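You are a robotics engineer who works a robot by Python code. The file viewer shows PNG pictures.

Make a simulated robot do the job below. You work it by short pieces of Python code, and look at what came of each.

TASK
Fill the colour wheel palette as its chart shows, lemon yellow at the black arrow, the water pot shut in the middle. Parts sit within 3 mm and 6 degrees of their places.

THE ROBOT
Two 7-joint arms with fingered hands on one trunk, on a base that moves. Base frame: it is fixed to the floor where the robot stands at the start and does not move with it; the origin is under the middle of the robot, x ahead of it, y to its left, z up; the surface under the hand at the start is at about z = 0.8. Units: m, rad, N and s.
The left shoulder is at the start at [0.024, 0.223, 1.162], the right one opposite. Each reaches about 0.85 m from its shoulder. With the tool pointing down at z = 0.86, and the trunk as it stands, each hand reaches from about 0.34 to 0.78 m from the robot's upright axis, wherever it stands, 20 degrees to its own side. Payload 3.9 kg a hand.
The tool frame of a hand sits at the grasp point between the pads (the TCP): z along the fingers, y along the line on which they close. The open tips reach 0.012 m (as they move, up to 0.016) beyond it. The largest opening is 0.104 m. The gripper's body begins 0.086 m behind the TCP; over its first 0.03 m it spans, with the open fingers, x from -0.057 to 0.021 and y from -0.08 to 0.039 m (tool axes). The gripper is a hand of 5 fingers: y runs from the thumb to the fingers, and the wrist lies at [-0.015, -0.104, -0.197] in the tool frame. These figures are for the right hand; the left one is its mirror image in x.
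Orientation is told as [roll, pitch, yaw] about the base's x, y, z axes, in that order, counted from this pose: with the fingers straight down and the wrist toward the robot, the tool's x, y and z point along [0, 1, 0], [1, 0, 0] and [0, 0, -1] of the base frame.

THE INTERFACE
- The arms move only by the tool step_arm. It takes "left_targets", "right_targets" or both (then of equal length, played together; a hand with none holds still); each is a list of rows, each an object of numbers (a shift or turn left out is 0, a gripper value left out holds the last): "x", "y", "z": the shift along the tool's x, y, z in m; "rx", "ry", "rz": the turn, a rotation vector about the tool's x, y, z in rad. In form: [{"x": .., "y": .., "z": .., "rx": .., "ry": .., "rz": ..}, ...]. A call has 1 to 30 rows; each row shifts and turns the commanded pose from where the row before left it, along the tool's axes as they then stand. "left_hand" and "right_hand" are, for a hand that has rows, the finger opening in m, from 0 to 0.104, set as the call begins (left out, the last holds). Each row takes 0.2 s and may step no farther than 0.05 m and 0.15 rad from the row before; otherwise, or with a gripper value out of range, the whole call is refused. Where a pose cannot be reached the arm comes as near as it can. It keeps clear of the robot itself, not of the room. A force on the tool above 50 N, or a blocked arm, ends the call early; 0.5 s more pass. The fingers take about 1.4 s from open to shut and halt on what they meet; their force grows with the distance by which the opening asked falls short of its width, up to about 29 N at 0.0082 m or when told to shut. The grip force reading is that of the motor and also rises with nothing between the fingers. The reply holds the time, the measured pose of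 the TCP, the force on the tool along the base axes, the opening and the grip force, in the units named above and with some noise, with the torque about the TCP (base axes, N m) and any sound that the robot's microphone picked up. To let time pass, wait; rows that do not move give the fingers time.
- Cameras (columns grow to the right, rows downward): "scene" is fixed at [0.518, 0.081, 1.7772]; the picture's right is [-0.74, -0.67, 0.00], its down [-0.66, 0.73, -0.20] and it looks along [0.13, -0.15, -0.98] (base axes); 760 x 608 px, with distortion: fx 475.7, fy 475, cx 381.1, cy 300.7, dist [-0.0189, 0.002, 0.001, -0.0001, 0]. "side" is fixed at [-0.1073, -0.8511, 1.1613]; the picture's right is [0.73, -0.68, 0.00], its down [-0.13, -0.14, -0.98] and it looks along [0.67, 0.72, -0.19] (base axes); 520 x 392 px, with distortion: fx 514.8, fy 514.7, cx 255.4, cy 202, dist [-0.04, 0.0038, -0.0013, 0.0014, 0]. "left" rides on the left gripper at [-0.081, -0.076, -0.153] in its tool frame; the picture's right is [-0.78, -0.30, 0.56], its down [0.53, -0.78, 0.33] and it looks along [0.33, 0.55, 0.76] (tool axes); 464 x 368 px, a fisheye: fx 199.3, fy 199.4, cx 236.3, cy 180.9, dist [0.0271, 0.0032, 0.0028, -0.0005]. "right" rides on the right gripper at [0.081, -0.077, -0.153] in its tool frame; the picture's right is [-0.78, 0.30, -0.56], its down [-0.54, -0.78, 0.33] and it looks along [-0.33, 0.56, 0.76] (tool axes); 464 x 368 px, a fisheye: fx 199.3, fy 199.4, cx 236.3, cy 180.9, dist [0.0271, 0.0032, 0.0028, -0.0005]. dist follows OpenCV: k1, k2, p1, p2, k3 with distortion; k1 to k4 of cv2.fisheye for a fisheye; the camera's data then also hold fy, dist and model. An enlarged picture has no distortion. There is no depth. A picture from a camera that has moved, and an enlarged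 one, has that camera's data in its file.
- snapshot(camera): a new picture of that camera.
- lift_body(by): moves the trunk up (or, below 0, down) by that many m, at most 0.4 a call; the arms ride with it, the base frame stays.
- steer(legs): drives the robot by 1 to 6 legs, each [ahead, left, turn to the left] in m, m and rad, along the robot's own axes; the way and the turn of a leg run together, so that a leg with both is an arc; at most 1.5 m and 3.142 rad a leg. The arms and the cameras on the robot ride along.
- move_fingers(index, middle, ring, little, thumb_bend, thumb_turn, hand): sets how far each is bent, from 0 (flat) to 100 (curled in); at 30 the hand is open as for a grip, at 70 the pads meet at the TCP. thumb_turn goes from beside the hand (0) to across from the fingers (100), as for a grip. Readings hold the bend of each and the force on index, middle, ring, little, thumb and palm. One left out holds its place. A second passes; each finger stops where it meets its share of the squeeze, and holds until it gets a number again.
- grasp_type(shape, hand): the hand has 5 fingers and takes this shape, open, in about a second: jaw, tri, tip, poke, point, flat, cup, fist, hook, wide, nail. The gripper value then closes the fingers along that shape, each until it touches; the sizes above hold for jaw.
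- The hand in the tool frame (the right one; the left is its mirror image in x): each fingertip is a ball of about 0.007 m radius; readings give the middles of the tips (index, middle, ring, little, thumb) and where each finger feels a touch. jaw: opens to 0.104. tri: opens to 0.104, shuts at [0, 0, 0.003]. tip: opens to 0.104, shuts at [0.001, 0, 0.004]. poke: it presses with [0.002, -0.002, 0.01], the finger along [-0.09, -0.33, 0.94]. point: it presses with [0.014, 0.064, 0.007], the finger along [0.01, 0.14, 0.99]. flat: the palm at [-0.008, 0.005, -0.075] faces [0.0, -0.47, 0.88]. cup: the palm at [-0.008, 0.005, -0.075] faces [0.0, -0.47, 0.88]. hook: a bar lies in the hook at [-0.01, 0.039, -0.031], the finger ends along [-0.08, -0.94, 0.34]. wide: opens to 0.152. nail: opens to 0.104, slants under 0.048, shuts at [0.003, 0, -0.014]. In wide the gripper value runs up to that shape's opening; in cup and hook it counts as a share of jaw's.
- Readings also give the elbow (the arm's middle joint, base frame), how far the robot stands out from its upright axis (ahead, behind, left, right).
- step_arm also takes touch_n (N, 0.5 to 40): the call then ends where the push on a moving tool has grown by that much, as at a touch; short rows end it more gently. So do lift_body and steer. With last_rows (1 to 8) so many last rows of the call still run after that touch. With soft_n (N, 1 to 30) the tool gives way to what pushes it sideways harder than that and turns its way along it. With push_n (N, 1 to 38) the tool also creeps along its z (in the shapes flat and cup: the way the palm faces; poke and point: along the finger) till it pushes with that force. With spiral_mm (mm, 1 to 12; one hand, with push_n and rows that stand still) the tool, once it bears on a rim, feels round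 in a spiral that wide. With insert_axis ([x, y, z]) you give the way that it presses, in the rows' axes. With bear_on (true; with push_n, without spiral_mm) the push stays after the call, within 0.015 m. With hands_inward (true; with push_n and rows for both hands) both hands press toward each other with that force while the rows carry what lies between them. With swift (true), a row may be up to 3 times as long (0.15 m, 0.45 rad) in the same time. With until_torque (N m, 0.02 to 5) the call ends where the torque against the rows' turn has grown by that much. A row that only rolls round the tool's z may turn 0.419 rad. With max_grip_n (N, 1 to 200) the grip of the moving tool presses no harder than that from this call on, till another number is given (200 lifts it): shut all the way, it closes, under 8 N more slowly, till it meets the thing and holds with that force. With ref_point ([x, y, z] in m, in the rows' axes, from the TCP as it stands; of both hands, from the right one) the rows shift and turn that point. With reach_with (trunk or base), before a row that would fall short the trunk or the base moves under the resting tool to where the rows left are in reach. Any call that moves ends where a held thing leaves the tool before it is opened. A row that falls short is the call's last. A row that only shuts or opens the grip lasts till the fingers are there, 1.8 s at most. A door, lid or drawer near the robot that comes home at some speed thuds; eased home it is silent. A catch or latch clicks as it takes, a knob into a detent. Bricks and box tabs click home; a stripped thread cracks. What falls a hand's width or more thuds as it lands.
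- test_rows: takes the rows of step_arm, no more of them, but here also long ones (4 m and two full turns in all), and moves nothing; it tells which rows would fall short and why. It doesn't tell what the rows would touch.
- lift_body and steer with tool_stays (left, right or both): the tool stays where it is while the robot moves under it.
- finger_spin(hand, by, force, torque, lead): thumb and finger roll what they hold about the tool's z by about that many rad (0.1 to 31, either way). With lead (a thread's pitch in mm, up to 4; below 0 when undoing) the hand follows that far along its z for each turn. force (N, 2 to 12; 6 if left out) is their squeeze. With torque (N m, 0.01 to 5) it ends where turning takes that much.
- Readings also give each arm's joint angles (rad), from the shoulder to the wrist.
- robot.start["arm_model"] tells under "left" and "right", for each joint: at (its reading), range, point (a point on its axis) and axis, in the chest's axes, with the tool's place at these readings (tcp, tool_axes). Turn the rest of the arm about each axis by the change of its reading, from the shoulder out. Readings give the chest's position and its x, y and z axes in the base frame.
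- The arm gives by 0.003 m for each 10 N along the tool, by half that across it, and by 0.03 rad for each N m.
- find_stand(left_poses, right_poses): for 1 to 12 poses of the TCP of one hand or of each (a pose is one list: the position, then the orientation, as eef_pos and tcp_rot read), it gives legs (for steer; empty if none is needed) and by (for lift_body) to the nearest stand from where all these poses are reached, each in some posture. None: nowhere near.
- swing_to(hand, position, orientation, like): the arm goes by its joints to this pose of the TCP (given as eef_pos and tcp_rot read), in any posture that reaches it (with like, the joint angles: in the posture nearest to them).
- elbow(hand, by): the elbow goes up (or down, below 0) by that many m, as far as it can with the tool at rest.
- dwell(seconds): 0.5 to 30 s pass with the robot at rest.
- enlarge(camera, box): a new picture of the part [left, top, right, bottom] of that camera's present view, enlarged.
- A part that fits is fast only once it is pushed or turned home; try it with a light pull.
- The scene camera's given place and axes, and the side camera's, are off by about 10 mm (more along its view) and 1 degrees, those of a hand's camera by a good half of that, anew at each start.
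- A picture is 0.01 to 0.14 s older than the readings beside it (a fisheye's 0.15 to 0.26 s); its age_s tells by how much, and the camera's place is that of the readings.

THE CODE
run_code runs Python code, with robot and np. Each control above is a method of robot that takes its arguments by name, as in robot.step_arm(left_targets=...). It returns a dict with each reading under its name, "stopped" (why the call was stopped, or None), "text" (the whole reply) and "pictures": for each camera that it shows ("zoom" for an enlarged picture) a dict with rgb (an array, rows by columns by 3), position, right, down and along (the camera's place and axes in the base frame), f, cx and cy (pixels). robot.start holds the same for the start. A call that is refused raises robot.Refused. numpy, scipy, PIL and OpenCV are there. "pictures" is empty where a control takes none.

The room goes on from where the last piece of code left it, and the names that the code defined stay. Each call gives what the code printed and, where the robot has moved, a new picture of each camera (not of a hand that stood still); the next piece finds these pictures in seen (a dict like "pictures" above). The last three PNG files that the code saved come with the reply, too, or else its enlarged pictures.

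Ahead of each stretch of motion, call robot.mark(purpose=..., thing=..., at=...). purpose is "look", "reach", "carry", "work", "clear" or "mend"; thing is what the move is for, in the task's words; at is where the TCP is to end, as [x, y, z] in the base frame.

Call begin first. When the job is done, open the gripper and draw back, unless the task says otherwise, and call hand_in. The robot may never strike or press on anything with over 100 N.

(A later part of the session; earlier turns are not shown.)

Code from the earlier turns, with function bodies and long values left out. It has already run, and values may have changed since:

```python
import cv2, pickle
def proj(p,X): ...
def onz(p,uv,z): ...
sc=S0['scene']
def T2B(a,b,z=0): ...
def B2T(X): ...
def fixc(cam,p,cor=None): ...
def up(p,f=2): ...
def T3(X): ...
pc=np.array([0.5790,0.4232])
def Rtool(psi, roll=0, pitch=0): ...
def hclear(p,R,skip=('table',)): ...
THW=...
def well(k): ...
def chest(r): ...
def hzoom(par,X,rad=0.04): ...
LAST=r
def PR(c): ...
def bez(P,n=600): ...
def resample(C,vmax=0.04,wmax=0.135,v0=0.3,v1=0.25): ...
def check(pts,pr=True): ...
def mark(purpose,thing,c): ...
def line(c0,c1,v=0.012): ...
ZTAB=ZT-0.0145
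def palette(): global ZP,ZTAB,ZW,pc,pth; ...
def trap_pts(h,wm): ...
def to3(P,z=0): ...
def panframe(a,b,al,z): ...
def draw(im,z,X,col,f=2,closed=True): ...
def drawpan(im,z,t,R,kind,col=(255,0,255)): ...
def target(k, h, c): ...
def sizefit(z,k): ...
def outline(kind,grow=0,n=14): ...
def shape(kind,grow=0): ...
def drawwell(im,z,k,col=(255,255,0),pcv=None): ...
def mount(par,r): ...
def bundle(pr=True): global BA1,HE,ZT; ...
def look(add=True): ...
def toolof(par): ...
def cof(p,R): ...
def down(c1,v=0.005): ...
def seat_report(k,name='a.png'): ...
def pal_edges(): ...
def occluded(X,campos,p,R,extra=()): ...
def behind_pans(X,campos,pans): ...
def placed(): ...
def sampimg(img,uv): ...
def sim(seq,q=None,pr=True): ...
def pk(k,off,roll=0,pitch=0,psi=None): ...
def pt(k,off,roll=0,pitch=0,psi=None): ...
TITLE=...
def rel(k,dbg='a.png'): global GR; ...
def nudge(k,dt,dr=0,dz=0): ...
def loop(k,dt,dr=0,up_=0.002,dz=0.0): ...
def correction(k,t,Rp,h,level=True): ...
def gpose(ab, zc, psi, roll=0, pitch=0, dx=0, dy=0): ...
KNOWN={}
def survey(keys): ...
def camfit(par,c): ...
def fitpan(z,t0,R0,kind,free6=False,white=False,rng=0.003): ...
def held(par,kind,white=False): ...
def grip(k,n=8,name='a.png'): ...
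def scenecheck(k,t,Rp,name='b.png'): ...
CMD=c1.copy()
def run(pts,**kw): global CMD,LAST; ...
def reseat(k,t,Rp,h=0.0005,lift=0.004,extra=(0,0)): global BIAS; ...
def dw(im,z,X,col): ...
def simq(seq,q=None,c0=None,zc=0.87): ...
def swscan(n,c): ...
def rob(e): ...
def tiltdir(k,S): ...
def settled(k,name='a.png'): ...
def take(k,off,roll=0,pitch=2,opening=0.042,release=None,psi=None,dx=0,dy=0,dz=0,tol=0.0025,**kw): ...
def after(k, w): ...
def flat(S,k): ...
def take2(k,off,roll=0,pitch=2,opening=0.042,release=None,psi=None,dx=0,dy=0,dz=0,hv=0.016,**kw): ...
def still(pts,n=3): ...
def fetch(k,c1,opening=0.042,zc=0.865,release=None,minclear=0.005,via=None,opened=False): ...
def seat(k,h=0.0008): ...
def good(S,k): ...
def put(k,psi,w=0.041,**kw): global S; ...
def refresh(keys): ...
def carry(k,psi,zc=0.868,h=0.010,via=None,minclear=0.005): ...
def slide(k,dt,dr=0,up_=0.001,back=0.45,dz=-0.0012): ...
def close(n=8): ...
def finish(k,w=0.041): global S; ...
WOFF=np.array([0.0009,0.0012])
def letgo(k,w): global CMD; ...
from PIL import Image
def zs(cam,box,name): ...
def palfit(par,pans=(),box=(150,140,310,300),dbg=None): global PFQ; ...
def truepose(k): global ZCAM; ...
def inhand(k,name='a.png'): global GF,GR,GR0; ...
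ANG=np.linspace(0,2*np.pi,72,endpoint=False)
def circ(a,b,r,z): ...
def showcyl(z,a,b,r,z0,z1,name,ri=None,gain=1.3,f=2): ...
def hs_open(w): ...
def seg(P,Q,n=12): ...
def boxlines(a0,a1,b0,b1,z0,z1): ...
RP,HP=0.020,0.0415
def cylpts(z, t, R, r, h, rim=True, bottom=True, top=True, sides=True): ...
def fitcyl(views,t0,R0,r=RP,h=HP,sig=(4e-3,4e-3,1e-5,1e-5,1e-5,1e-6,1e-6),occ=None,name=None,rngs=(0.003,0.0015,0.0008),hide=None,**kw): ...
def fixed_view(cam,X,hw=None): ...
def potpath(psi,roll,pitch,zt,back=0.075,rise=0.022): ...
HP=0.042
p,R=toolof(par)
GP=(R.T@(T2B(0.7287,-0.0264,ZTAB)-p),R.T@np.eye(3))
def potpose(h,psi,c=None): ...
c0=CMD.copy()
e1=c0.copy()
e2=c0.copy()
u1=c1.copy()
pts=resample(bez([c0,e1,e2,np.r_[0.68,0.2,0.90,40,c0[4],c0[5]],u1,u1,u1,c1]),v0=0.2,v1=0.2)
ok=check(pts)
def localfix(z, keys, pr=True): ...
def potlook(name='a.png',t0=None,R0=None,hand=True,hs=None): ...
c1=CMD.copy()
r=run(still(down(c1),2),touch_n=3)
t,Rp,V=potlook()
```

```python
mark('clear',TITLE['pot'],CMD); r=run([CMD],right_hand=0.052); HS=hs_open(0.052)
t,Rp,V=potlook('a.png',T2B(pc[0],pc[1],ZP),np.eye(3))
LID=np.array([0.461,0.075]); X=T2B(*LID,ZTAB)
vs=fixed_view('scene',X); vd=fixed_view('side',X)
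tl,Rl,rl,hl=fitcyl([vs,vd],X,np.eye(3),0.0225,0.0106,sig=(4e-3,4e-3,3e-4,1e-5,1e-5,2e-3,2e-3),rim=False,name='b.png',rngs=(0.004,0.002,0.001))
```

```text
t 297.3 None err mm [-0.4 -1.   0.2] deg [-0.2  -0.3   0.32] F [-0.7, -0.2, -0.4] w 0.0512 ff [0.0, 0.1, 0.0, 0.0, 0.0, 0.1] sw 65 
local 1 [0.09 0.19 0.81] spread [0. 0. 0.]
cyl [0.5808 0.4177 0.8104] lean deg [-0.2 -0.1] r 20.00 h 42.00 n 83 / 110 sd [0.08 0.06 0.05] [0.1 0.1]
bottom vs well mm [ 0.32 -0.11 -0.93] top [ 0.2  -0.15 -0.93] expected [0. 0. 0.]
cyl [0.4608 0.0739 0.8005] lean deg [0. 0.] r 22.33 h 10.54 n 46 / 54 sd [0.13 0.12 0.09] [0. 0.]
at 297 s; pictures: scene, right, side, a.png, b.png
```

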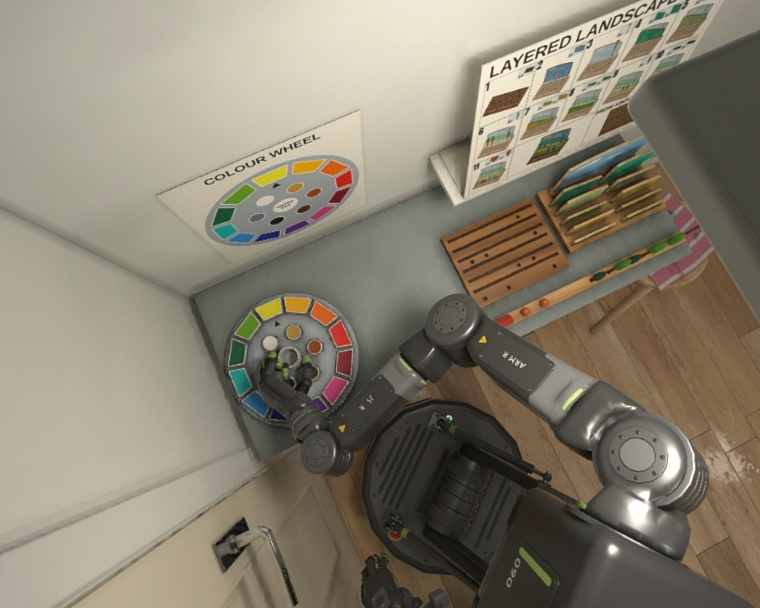

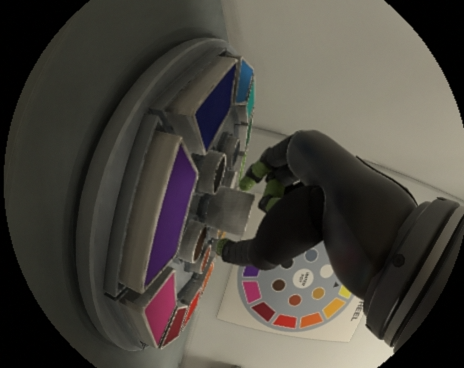

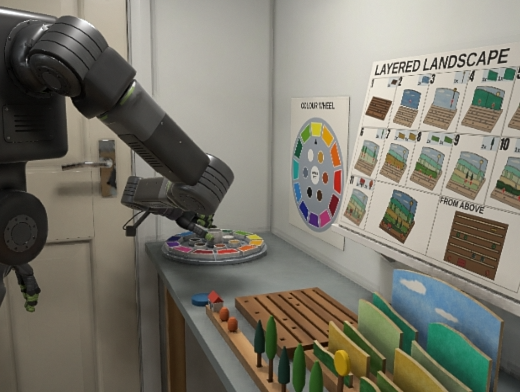

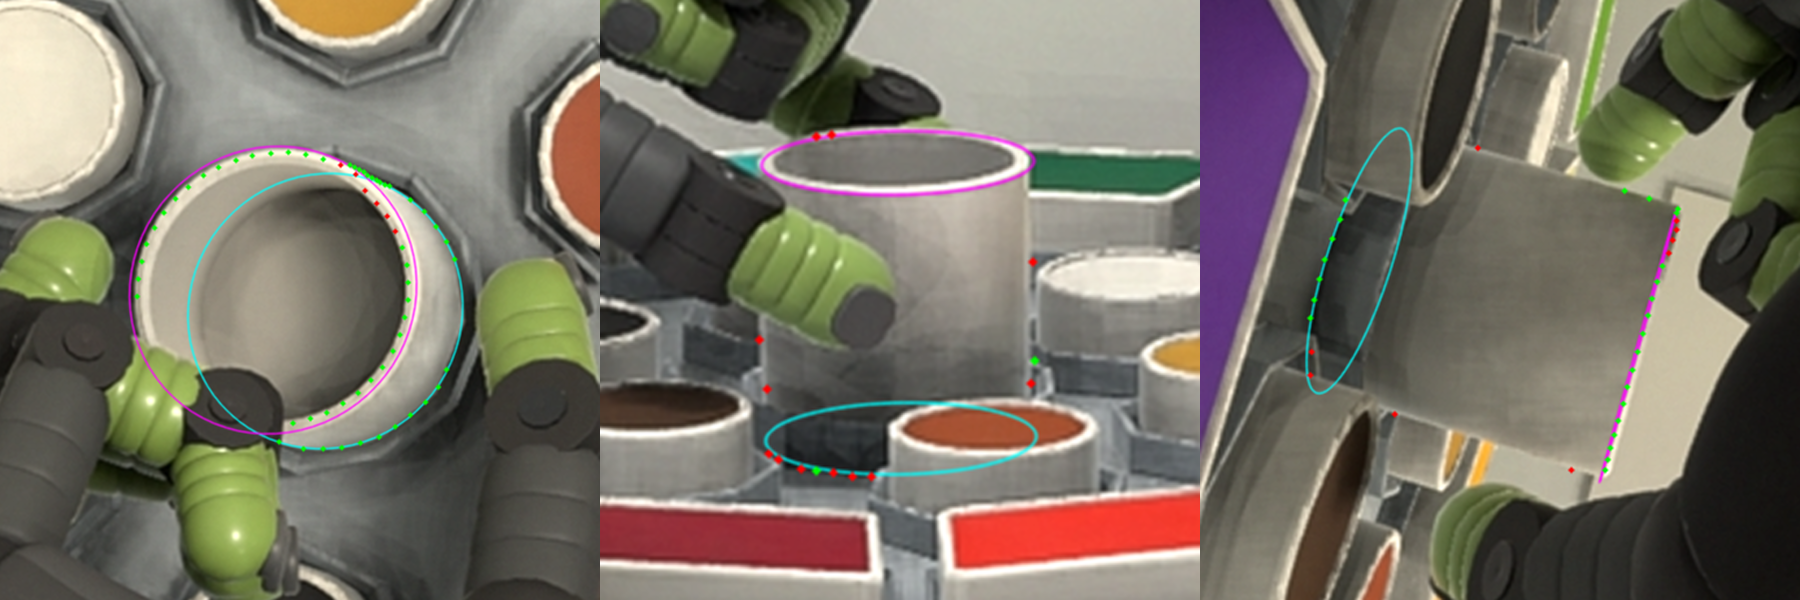

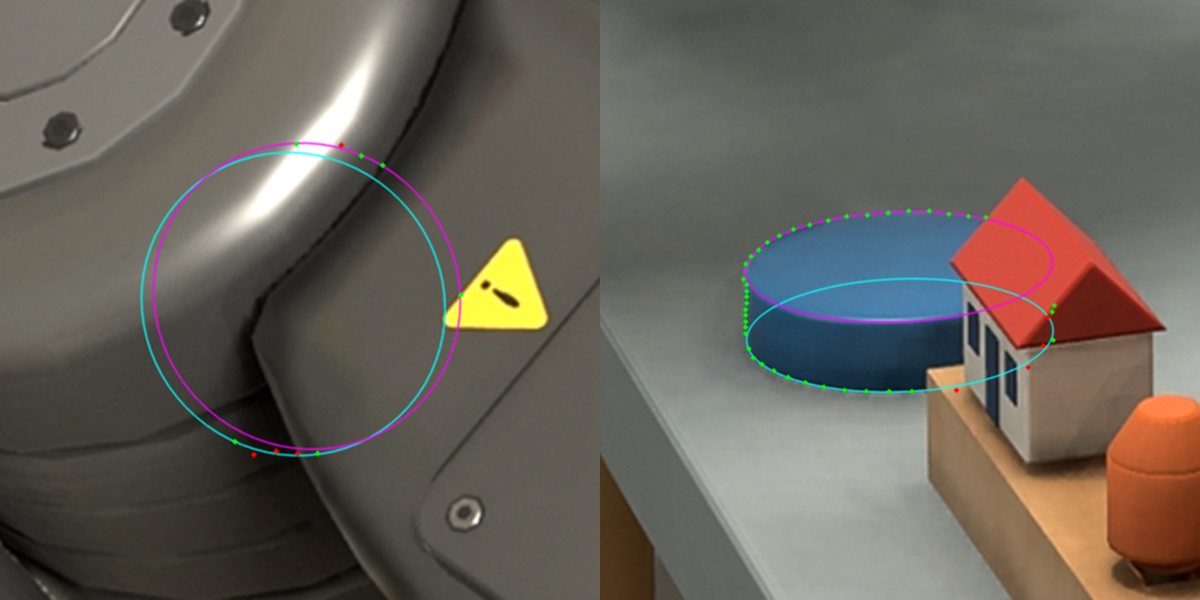

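```python
POTC=T2B(0.5808,0.4177,ZP)
print(T3(onz(fixc('scene',sc),[[468,340.5]],0.8103)[0]))
LID=np.array([0.461,0.0745]); RL,HL=0.0224,0.0106
HS=hs_open(0.058)
for psi in range(0,71,10):
    s='%4d '%psi
    for roll in range(0,31,6):
        h=hclear(*PR(gpose(LID,ZTAB+0.01,psi,roll,-1))); s+=' |%3.0f%s%-2d'%(h[0]*1e3,h[1][:2],h[2])
    print(s)
ch=chest(LAST)
for psi,roll in[(10,18),(20,12),(20,18),(30,12),(30,18),(40,12)]:
    swscan('lid',gpose(LID,ZTAB+0.01,psi,roll,-1)); simq([('lid',gpose(LID,ZTAB+0.01,psi,roll,-1)),('pot',gpose(pc,0.856,20,roll,-1))],zc=0.9)
```

```text
[0.4607 0.0765 0.8103]
   0  | -2ho12 |  4ho12 | 10ho12 | 16ho12 | 23ho12 | 29ho12
  10  | -2ho12 |  4ho12 | 11ho12 | 17ho12 | 23ho12 | 30ho12
  20  | -1ho12 |  5ho12 | 12ho12 | 18ho12 | 25ho12 | 29ho3 
  30  |  3ho12 |  8ho12 | 14ho12 | 20ho12 | 23ho3  | 23ho3 
  40  | 10ho12 | 13ho12 | 16ho3  | 16ho3  | 16ho3  | 16ho3 
  50  |  7ho5  |  9ho4  | 10ho3  | 10ho3  | 10ho3  | 10ho3 
  60  | -1ho4  |  1ho4  |  3ho4  |  4ho3  |  5ho3  |  5ho3 
  70  | -7ho4  | -6ho4  | -4ho4  | -3ho4  | -1ho4  |  1ho4 
           lid [10. 18. -1.] ............. hand 0.017 house
           lid   10 n 14 hand 0.017 house12 arm 0.046 house jm 0.02 j4 err 0.0215 sw 54 [-0.57  0.71 -0.29  2.4  -0.31 -1.58  1.06]
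           pot   20 n 14 hand 0.026 house12 arm 0.044 house jm 0.02 j4 err 0.0242 sw 21 [ 0.51  0.06 -0.6   1.55 -0.33 -1.71  0.68]
           lid [20. 12. -1.] ............. hand 0.012 house
           lid   20 n 14 hand 0.012 house12 arm 0.067 sheets jm 0.02 j4 err 0.0429 sw 110 [-0.09  1.31 -1.03  2.43 -0.18 -1.41  1.67]
           pot   20 n 14 hand 0.021 house12 arm 0.066 sheets jm 0.02 j4 err 0.0467 sw 50 [ 0.74  0.35 -0.99  1.61  0.13 -1.69  1.09]
           lid [20. 18. -1.] ............. hand 0.018 house
           lid   20 n 14 hand 0.018 house12 arm 0.062 sheets jm 0.02 j4 err 0.0346 sw 98 [-0.06  1.22 -1.03  2.42 -0.18 -1.56  1.54]
           pot   20 n 14 hand 0.027 house12 arm 0.061 sheets jm 0.02 j4 err 0.0378 sw 48 [ 0.75  0.29 -1.01  1.55  0.06 -1.76  1.03]
           lid [30. 12. -1.] 2............ hand 0.014 house
           lid   30 n 14 hand 0.014 house12 arm 0.068 handle jm 0.02 j4 err 0.0460 sw 122 [-0.02  1.39 -1.15  2.42 -0.25 -1.27  1.63]
           pot   20 n 14 hand 0.022 house3 arm 0.074 sheets jm 0.02 j4 err 0.0500 sw 52 [ 0.76  0.36 -1.03  1.61  0.15 -1.69  1.12]
           lid [30. 18. -1.] ............. hand 0.020 house
           lid   30 n 14 hand 0.020 house12 arm 0.068 handle jm 0.02 j4 err 0.0436 sw 112 [ 0.03  1.31 -1.19  2.43 -0.25 -1.42  1.52]
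           pot   20 n 14 hand 0.022 house3 arm 0.074 sheets jm 0.02 j4 err 0.0475 sw 51 [ 0.78  0.31 -1.05  1.55  0.11 -1.76  1.07]
           lid [40. 12. -1.] 2............ hand 0.016 house
           lid   40 n 14 hand 0.016 house3 arm 0.068 handle jm 0.02 j4 err 0.0505 sw 132 [ 0.05  1.46 -1.26  2.41 -0.32 -1.11  1.58]
           pot   20 n 14 hand 0.016 house3 arm 0.084 sheets jm 0.02 j4 err 0.0472 sw 54 [ 0.78  0.37 -1.06  1.61  0.18 -1.69  1.14]
at 297 s; pictures: none, as the robot has not moved
```

```python
PS,RO=20,20
g=gpose(LID,ZTAB+0.0100,PS,RO,-1); g[:2]+=[0.0009,0.0012]
c0=CMD.copy(); xd=B2T(Rtool(60)[:,0])
e1=c0.copy(); e1[:2]+=0.02*xd; e1[2]+=0.035; e2=c0.copy(); e2[:2]+=0.02*xd; e2[2]+=0.055
m=np.r_[0.54,0.25,0.885,35,35,0]; u1=g.copy(); u1[2]+=0.028; u1[:2]+=[0.004,0.004]; u2=g.copy(); u2[2]+=0.024
hv=g.copy(); hv[2]+=0.0135
pts=resample(bez([c0,e1,e2,e2,m,u1,u1,u2,hv]),v1=0.2); ok=check(pts); print(np.round(np.array(pts),3))
def potclear(c,top=0.8535,r=0.02):
    p,R=PR(c); Q=HS[:,:3]@R.T+p-POTC; dr=np.hypot(Q[:,0],Q[:,1])-r; dz=Q[:,2]+ZP-top; d=np.hypot(np.maximum(dr,0),np.maximum(dz,0))-HS[:,3]; return d.min(),d.argmin()
HS=hs_open(0.052); print([ '%.0f/%d'%(potclear(c)[0]*1e3,potclear(c)[1]) for c in [c0]+list(pts[:8])]); HS=hs_open(0.058)
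```

```text
n 14 hand 0.029 house3 arm 0.059 handle jm 0.04 j4 err 0.0000 sw 95 [ 0.01  1.22 -1.08  2.45 -0.15 -1.64  1.52] ['every row is in reach']
[[ 0.574  0.423  0.853 59.997 57.997 -0.   ]
 [ 0.566  0.424  0.873 59.503 57.54  -0.002]
 [ 0.556  0.394  0.885 55.488 53.798 -0.042]
 [ 0.548  0.357  0.884 50.864 49.464 -0.109]
 [ 0.538  0.32   0.881 46.414 45.273 -0.19 ]
 [ 0.529  0.284  0.877 42.101 41.196 -0.281]
 [ 0.519  0.247  0.872 37.911 37.22  -0.382]
 [ 0.509  0.211  0.866 33.84  33.343 -0.492]
 [ 0.498  0.175  0.859 29.895 29.57  -0.611]
 [ 0.486  0.14   0.852 26.098 25.921 -0.741]
 [ 0.476  0.112  0.846 23.204 23.125 -0.852]
 [ 0.468  0.091  0.84  21.183 21.161 -0.94 ]
 [ 0.463  0.079  0.834 20.094 20.093 -0.995]
 [ 0.462  0.077  0.827 20.    20.    -1.   ]]
['4/3', '5/3', '15/0', '22/0', '26/0', '49/1', '79/2', '112/2', '148/2']
at 297 s; pictures: scene, side
```

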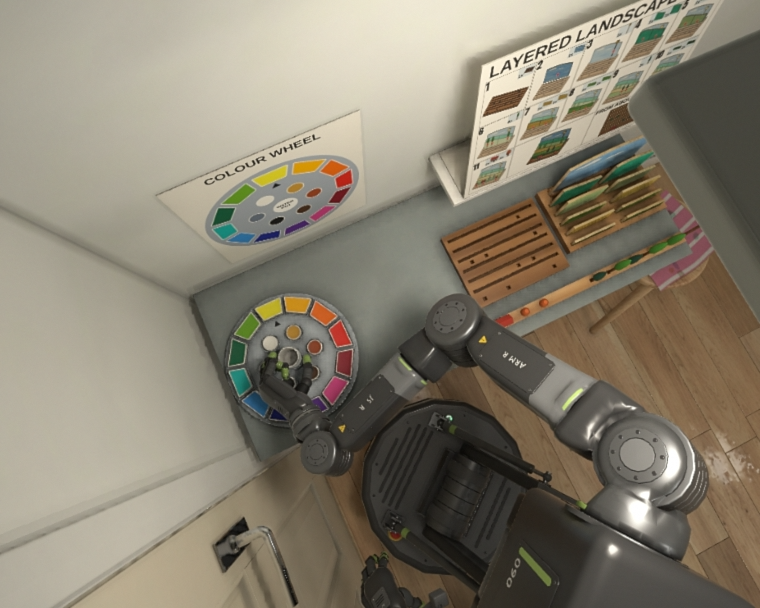

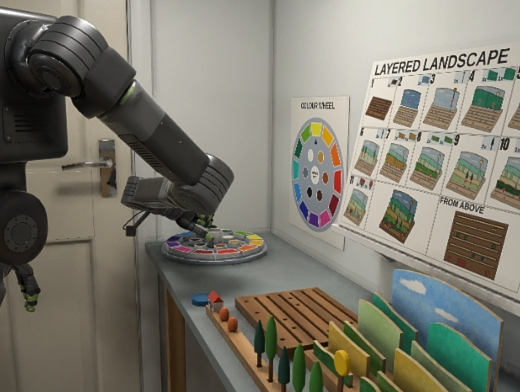

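```python
mark('clear',TITLE['pot'],pts[1]); 
r=run(pts[:2],right_hand=0.058)
mark('reach',TITLE['lid'],g); r=run(still(pts[2:],3))
def lidlook(name='a.png',fixed=True):
    par=look(); p,R=toolof(par); X=T2B(*LID,ZTAB); zh=hzoom(par,X+[0,0,0.005],0.045); occ=lambda X,cp:occluded(X,cp,p,R)
    t,_,_,_=fitcyl([zh],X,np.eye(3),RL,HL,sig=(3e-3,3e-3,1.5e-3,1e-5,1e-5,1e-6,1e-6),occ=occ,name=name,rim=False,rngs=(0.004,0.002,0.001))
    print('tool',cof(p,R),'lid in tool',R.T@(t+[0,0,0.01]-p)); return t,p,R
tl,p,R=lidlook()
vs=fixed_view('scene',T2B(*LID,ZTAB)); vd=fixed_view('side',T2B(*LID,ZTAB+0.02)); ims=[]
for v in(vs,vd):
    im=showcyl(v,*LID,RL,ZTAB,ZTAB+HL,None)
    for tip in np.array(r['right_fingertips'])[[0,4]]:
        Xs=p+R@tip; uv=(proj(v,Xs)[0]+.5)*2-.5; cv2.circle(im,tuple(np.round(uv).astype(int)),int(2*v['f']*0.0075/np.linalg.norm(Xs-v['position'])),(255,0,0),1)
    ims.append(im)
Image.fromarray(ims[1]).save('b.png'); Image.fromarray(cv2.resize(ims[0],None,fx=0.6,fy=0.6,interpolation=cv2.INTER_AREA)).save('c.png')
```

```text
t 298.2 None err mm [ 1.  -0.2  1.6] deg [-0.18 -0.36  0.21] F [-0.6, 0.0, 0.7] w 0.0574 ff [0.1, 0.1, 0.0, 0.0, 0.0, 0.0] sw 64 
t 302.0 None err mm [-0.4  1.2  1.3] deg [-0.01 -0.06 -0.1 ] F [0.1, 0.0, -0.5] w 0.0574 ff [0.1, 0.0, 0.0, 0.0, 0.0, 0.1] sw 95 
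cyl [0.4604 0.0774 0.7974] lean deg [ 0. -0.] r 22.40 h 10.60 n 55 / 62 sd [0.1  0.18 0.2 ] [0. 0.]
tool [ 0.4597  0.0778  0.8267 20.0211 19.898  -1.1576] lid in tool [0.006  0.0009 0.0184]
at 302 s; pictures: scene, right, side, a.png, b.png, c.png
```

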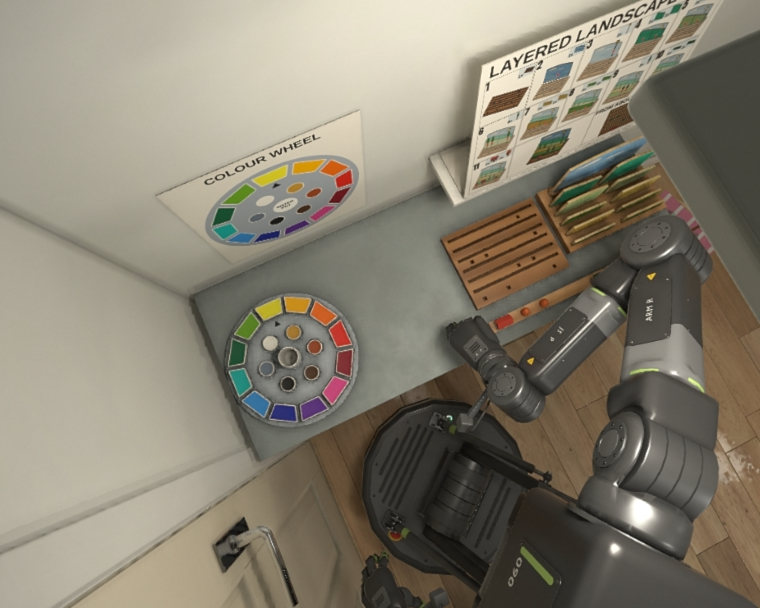

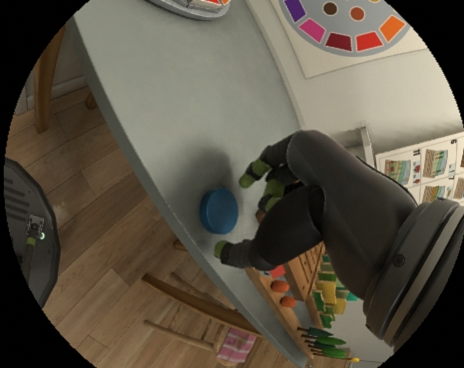

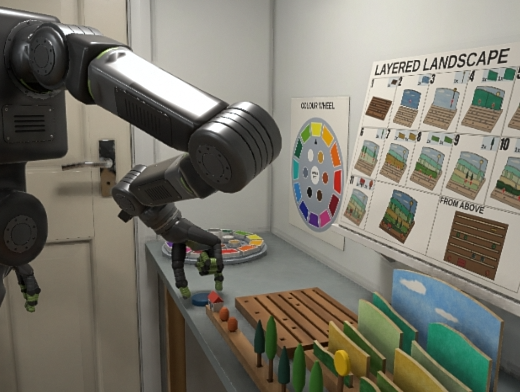

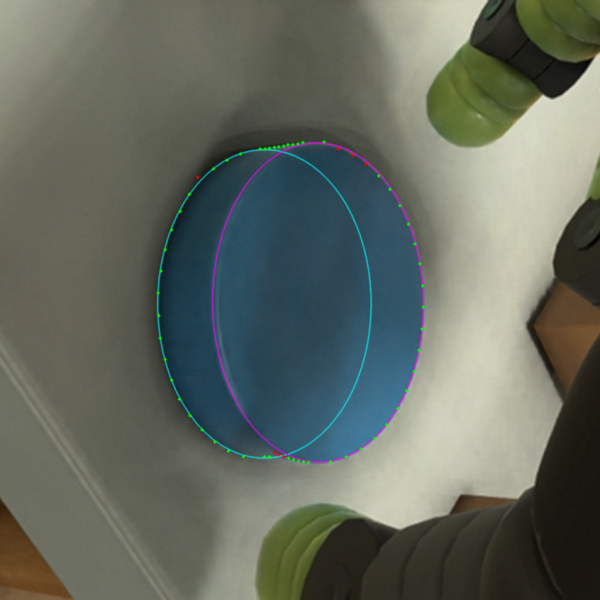

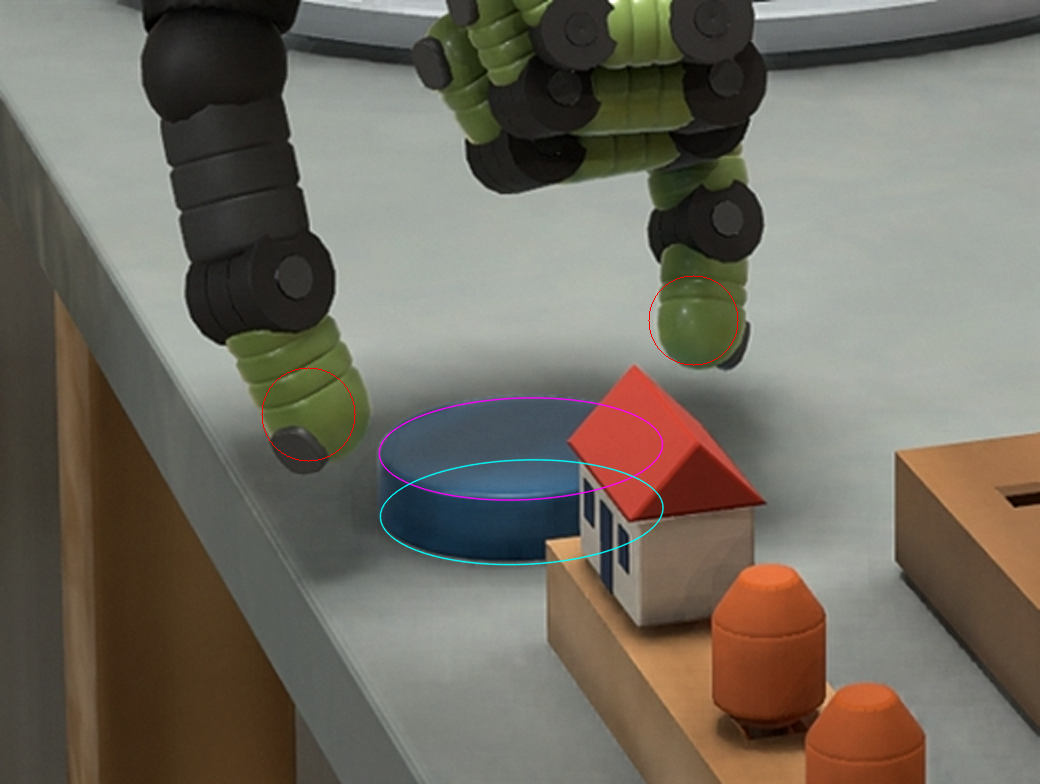

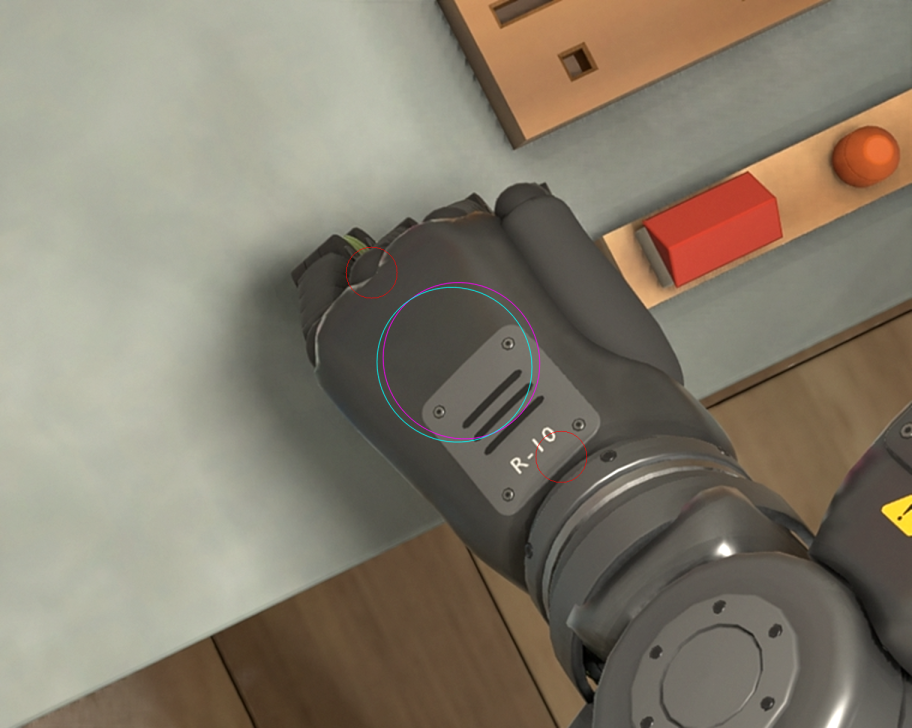

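```python
g2=CMD.copy(); g2[:3]+=[0.0,0.0008,-0.0140]
mark('reach',TITLE['lid'],g2); r=run(still(down(g2,0.007),2)); print(r['right_touch'])
tl,p,R=lidlook()
vd=fixed_view('side',T2B(*LID,ZTAB+0.02)); Image.fromarray(showcyl(vd,0.4607,0.0765,RL,ZTAB,ZTAB+HL,None)).save('b.png')
if max(r['right_finger forces'])<2.5 and abs(p[2]-0.8128)<0.0015:
    CLOSEW=0.045; r=close(8); print(r['right_touch'],r['right_fingertips'])
    tl,p,R=lidlook('c.png')
    vd=fixed_view('side',T2B(*LID,ZTAB+0.02)); Image.fromarray(showcyl(vd,0.4607,0.0765,RL,ZTAB,ZTAB+HL,None)).save('b.png')
```

```text
t 303.2 None err mm [-1.9  1.1  1.2] deg [-0.01 -0.06 -0.1 ] F [0.2, 0.2, 0.4] w 0.0574 ff [0.1, 0.1, 0.0, 0.0, 0.0, 0.0] sw 94 
Traceback (most recent call last):
  File "code133", line 2, in <module>
    mark('reach',TITLE['lid'],g2); r=run(still(down(g2,0.007),2)); print(r['right_touch'])
                                                                         ~^^^^^^^^^^^^^^^
KeyError: 'right_touch'
at 303 s; pictures: scene, right, side
```

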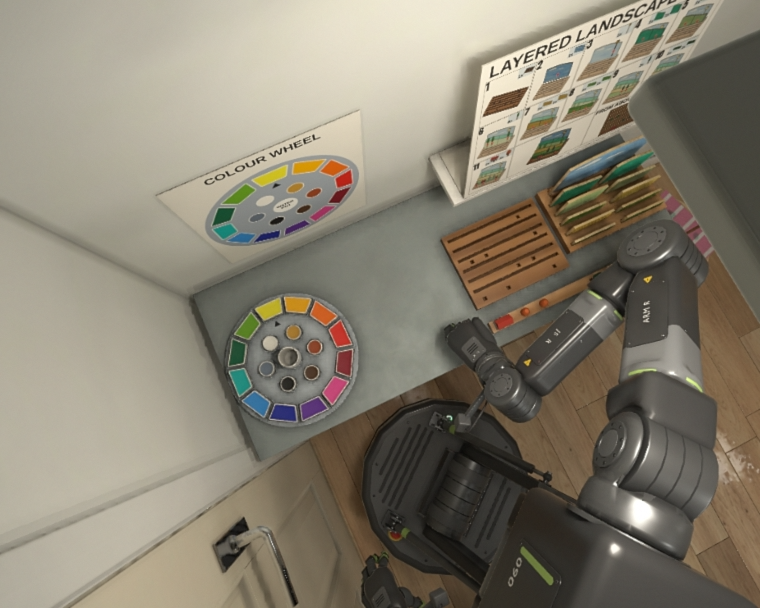

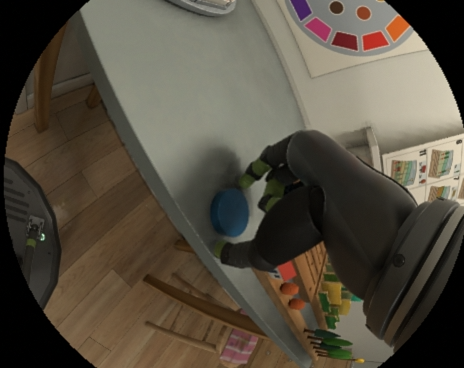

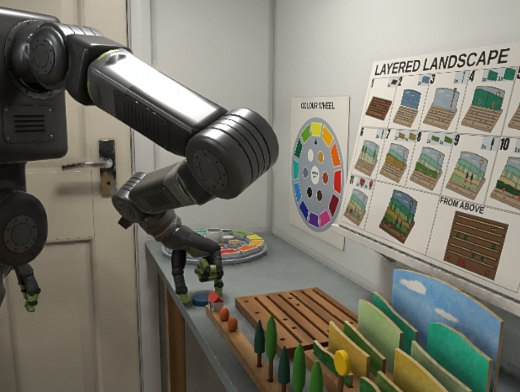

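```python
tl,p,R=lidlook()
vd=fixed_view('side',T2B(*LID,ZTAB+0.02)); im=showcyl(vd,0.4607,0.0765,RL,ZTAB,ZTAB+HL,None)
for tip in np.array(LAST['right_fingertips'])[[0,4]]:
    Xs=p+R@tip; print(T3(Xs)); uv=(proj(vd,Xs)[0]+.5)*2-.5; cv2.circle(im,tuple(np.round(uv).astype(int)),int(2*vd['f']*0.0075/np.linalg.norm(Xs-vd['position'])),(255,0,0),1)
Image.fromarray(im).save('b.png')
```

```text
cyl [0.4615 0.0758 0.7967] lean deg [ 0. -0.] r 22.40 h 10.60 n 54 / 62 sd [0.1  0.17 0.17] [0. 0.]
tool [ 0.4609  0.0782  0.8132 19.9793 19.9639 -1.1654] lid in tool [-0.0001 -0.0001  0.0069]
[0.4949 0.0893 0.8092]
[0.4259 0.0651 0.8103]
at 303 s; pictures: a.png, b.png
```

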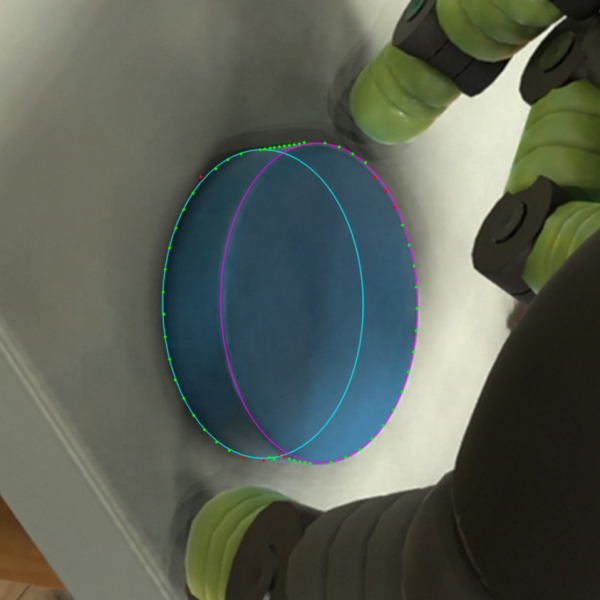

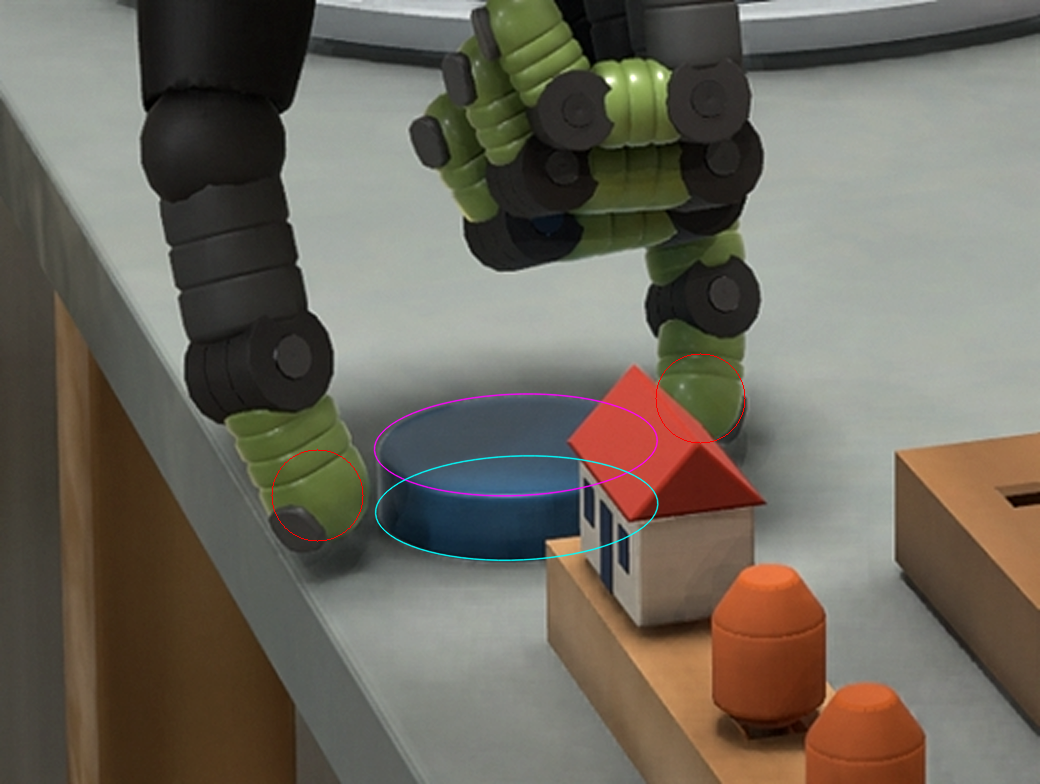

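```python
c=CMD.copy(); c[2]-=0.0014; run([c]); CLOSEW=0.045; r=close(8); print(r.get('right_touch'),r['right_fingertips'])
RL=0.022; LID=np.array([0.4607,0.0765])
tl,p,R=lidlook('a.png')
vd=fixed_view('side',T2B(*LID,ZTAB+0.02)); Image.fromarray(showcyl(vd,0.4607,0.0765,RL,ZTAB,ZTAB+HL,None)).save('b.png')
```

```text
t 303.8 None err mm [-0.3  0.6  1.8] deg [-0.01 -0.06 -0.1 ] F [-0.6, 0.3, 1.6] w 0.0574 ff [0.9, 0.1, 0.0, 0.0, 0.0, 0.1] sw 94 
t 305.6 None err mm [-0.2  0.5  1.5] deg [-0.01 -0.06 -0.1 ] F [-0.3, -0.1, 1.1] w 0.0407 ff [7.4, 0.0, 0.1, 0.0, 7.0, 0.1] sw 94 
[[-0.0001, 0.0221, 0.0049], None, None, None, [-0.0001, -0.0233, 0.0028]] [[0.0004, 0.026, 0.0039], [-0.0079, -0.0036, -0.0533], [-0.0251, -0.0081, -0.0611], [-0.0362, -0.0075, -0.0666], [-0.0005, -0.0294, 0.0028]]
cyl [0.4601 0.0771 0.8005] lean deg [0. 0.] r 22.00 h 10.60 n 46 / 55 sd [0.14 0.21 0.22] [0. 0.]
tool [ 0.4612  0.0783  0.8138 20.0134 19.8312 -1.1069] lid in tool [ 0.0004 -0.0013  0.0034]
at 306 s; pictures: scene, right, side, a.png, b.png
```

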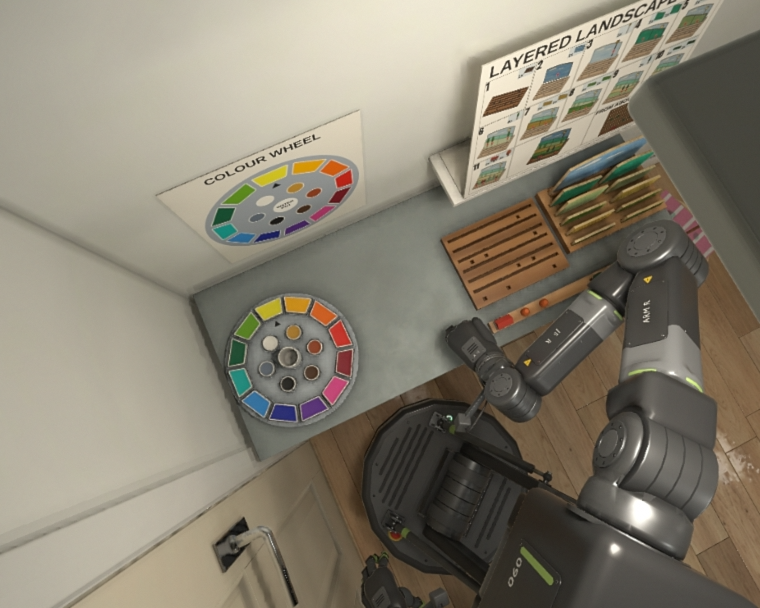

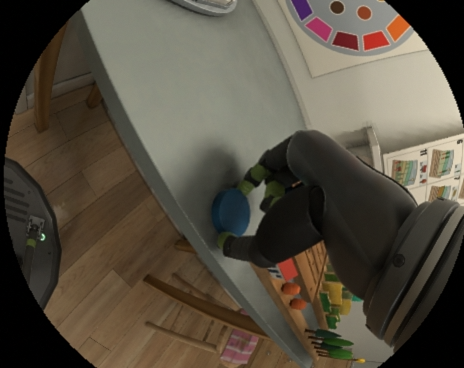

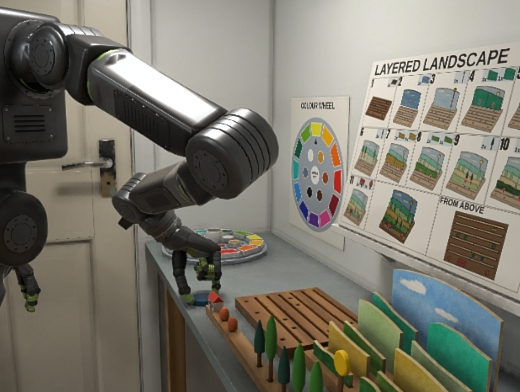

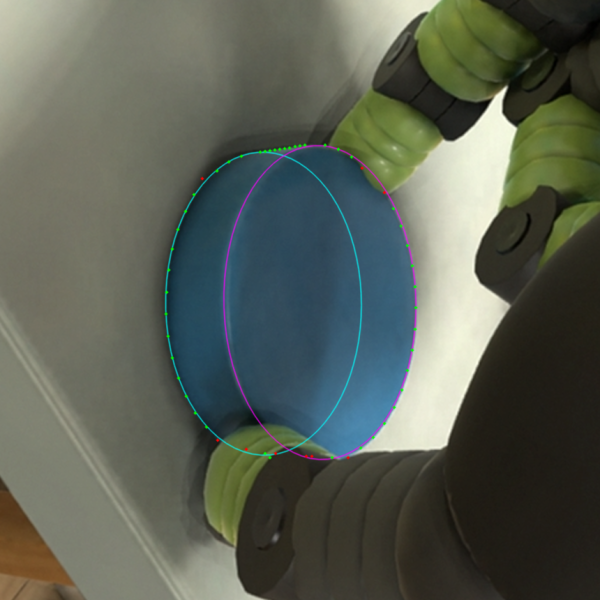

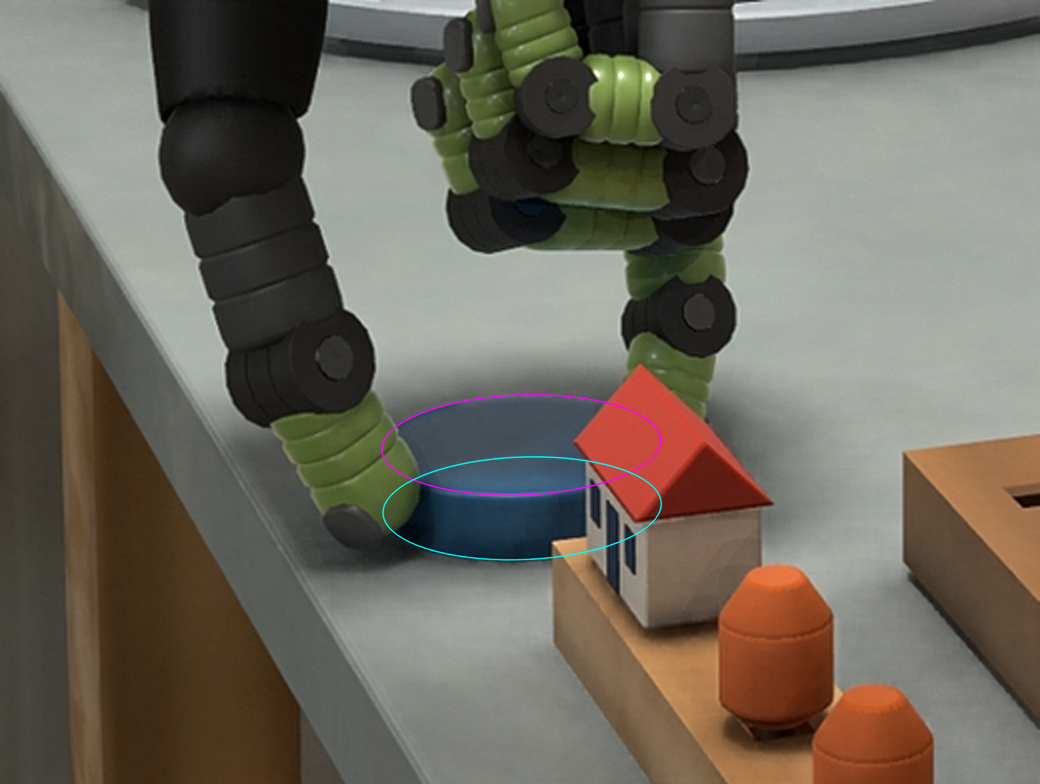

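```python
GL=(R.T@(T2B(0.4606,0.0768,ZTAB+0.0003)-p),R.T@np.eye(3)); print(GL[0]); HS=hs_open(0.044)
ZPT=ZP+0.0415
c0=CMD.copy(); c1=c0.copy(); c1[:3]=T3(np.r_[POTC[:2],ZPT+0.006]-Rtool(*c0[3:])@GL[0]); c1[:2]+=[0.0003,0.0]
u0=c0.copy(); u0[2]+=0.025; u0b=u0.copy(); u0b[:2]+=[0.01,0.02]; u1=c1.copy(); u1[2]+=0.022; m=(u0+u1)/2; m[2]=0.885
pts=resample(bez([c0,u0,u0b,m,u1,u1,u1,c1]),v0=0.2,v1=0.2); ok=check(pts); print(np.round(np.array(pts)[:,:3],3))
if ok[2] and ok[0]>0.005 and ok[1]>0.02:
    mark('carry',TITLE['lid'],c1); r=run(still(pts,3)); print(r.get('right_touch'))
```

```text
[ 0.0036 -0.0008  0.0134]
n 14 hand 0.026 frame28 arm 0.061 sheets jm 0.06 j6 err 0.0001 sw 50 [ 0.8   0.29 -1.04  1.54  0.09 -1.81  1.03] ['every row is in reach']
[[0.462 0.079 0.819]
 [0.466 0.09  0.829]
 [0.474 0.111 0.837]
 [0.484 0.139 0.846]
 [0.497 0.175 0.855]
 [0.509 0.212 0.863]
 [0.522 0.248 0.87 ]
 [0.535 0.285 0.876]
 [0.548 0.321 0.882]
 [0.56  0.358 0.887]
 [0.571 0.388 0.89 ]
 [0.578 0.41  0.89 ]
 [0.582 0.419 0.88 ]
 [0.582 0.419 0.873]]
t 309.8 None err mm [-0.1  0.3  1.3] deg [-0.01 -0.06 -0.1 ] F [-0.5, 0.1, -0.3] w 0.0406 ff [7.1, 0.1, 0.0, 0.0, 7.1, 0.0] sw 51 
[[-0.0007, 0.0227, 0.0043], None, None, None, [0.0003, -0.023, 0.0032]]
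at 310 s; pictures: scene, right, side
```

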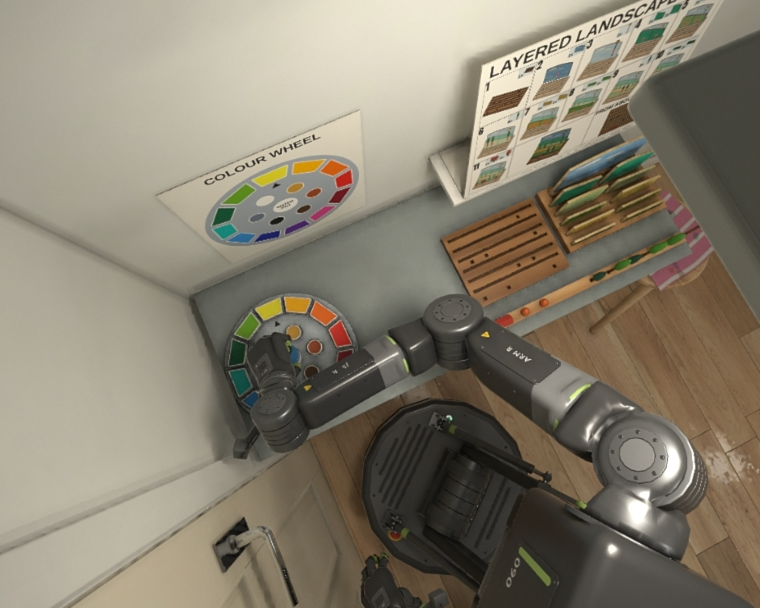

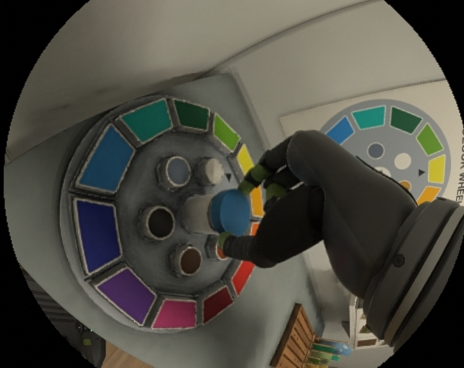

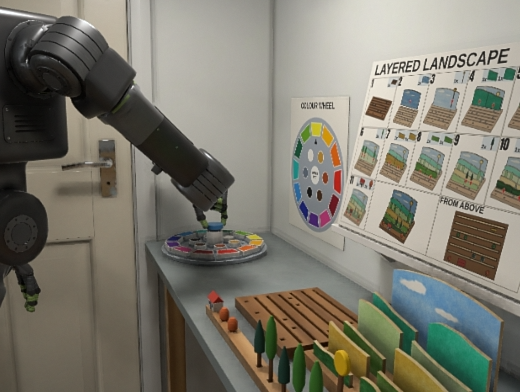

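```python
par=look(); p,R=toolof(par); t0=p+R@GL[0]; R0=R@GL[1]; X=np.r_[POTC[:2],ZPT]
vs=fixed_view('scene',X); vd=fixed_view('side',X); zh=hzoom(par,X,0.055); x,sd=camfit(par,X); zh['position']=zh['position']-x[:3]
for v,n in[(vs,'a.png'),(vd,'b.png'),(zh,'c.png')]:
    im=showcyl(v,*T3(POTC)[:2],RP,ZP,ZPT,None,f=3); C=np.c_[np.cos(ANG),np.sin(ANG),0*ANG]*RL
    draw(im,v,C@R0.T+t0-x[:3],(255,0,0),3); draw(im,v,(C+[0,0,HL])@R0.T+t0-x[:3],(255,255,0),3)
    c=((proj(v,X)[0]+.5)*3); k=3*v['f']/np.linalg.norm(X-v['position']); hw=int(k*0.045); im=cv2.getRectSubPix(im,(2*hw,2*hw),(float(c[0]),float(c[1]))); Image.fromarray(cv2.resize(im,(900,900),interpolation=cv2.INTER_CUBIC)).save(n)
print((T3(t0-x[:3])-T3(X))*1e3)
```

```text
numpy/_core/fromnumeric.py:3860: RuntimeWarning: Mean of empty slice.
  return _methods._mean(a, axis=axis, dtype=dtype,
numpy/_core/_methods.py:144: RuntimeWarning: invalid value encountered in scalar divide
  ret = ret.dtype.type(ret / rcount)
world seen off by mm [-0.15 -0.45  0.44] sd z 0.12 deg [-0.09  0.02 -0.02] ['lgreen', 'dblue', 'turq', 'dred', 'dgreen', 'pink', 'lblue', 'purple', 'grey'] rms 0.09
[-0.085   0.1271  6.7915]
at 310 s; pictures: a.png, b.png, c.png
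```

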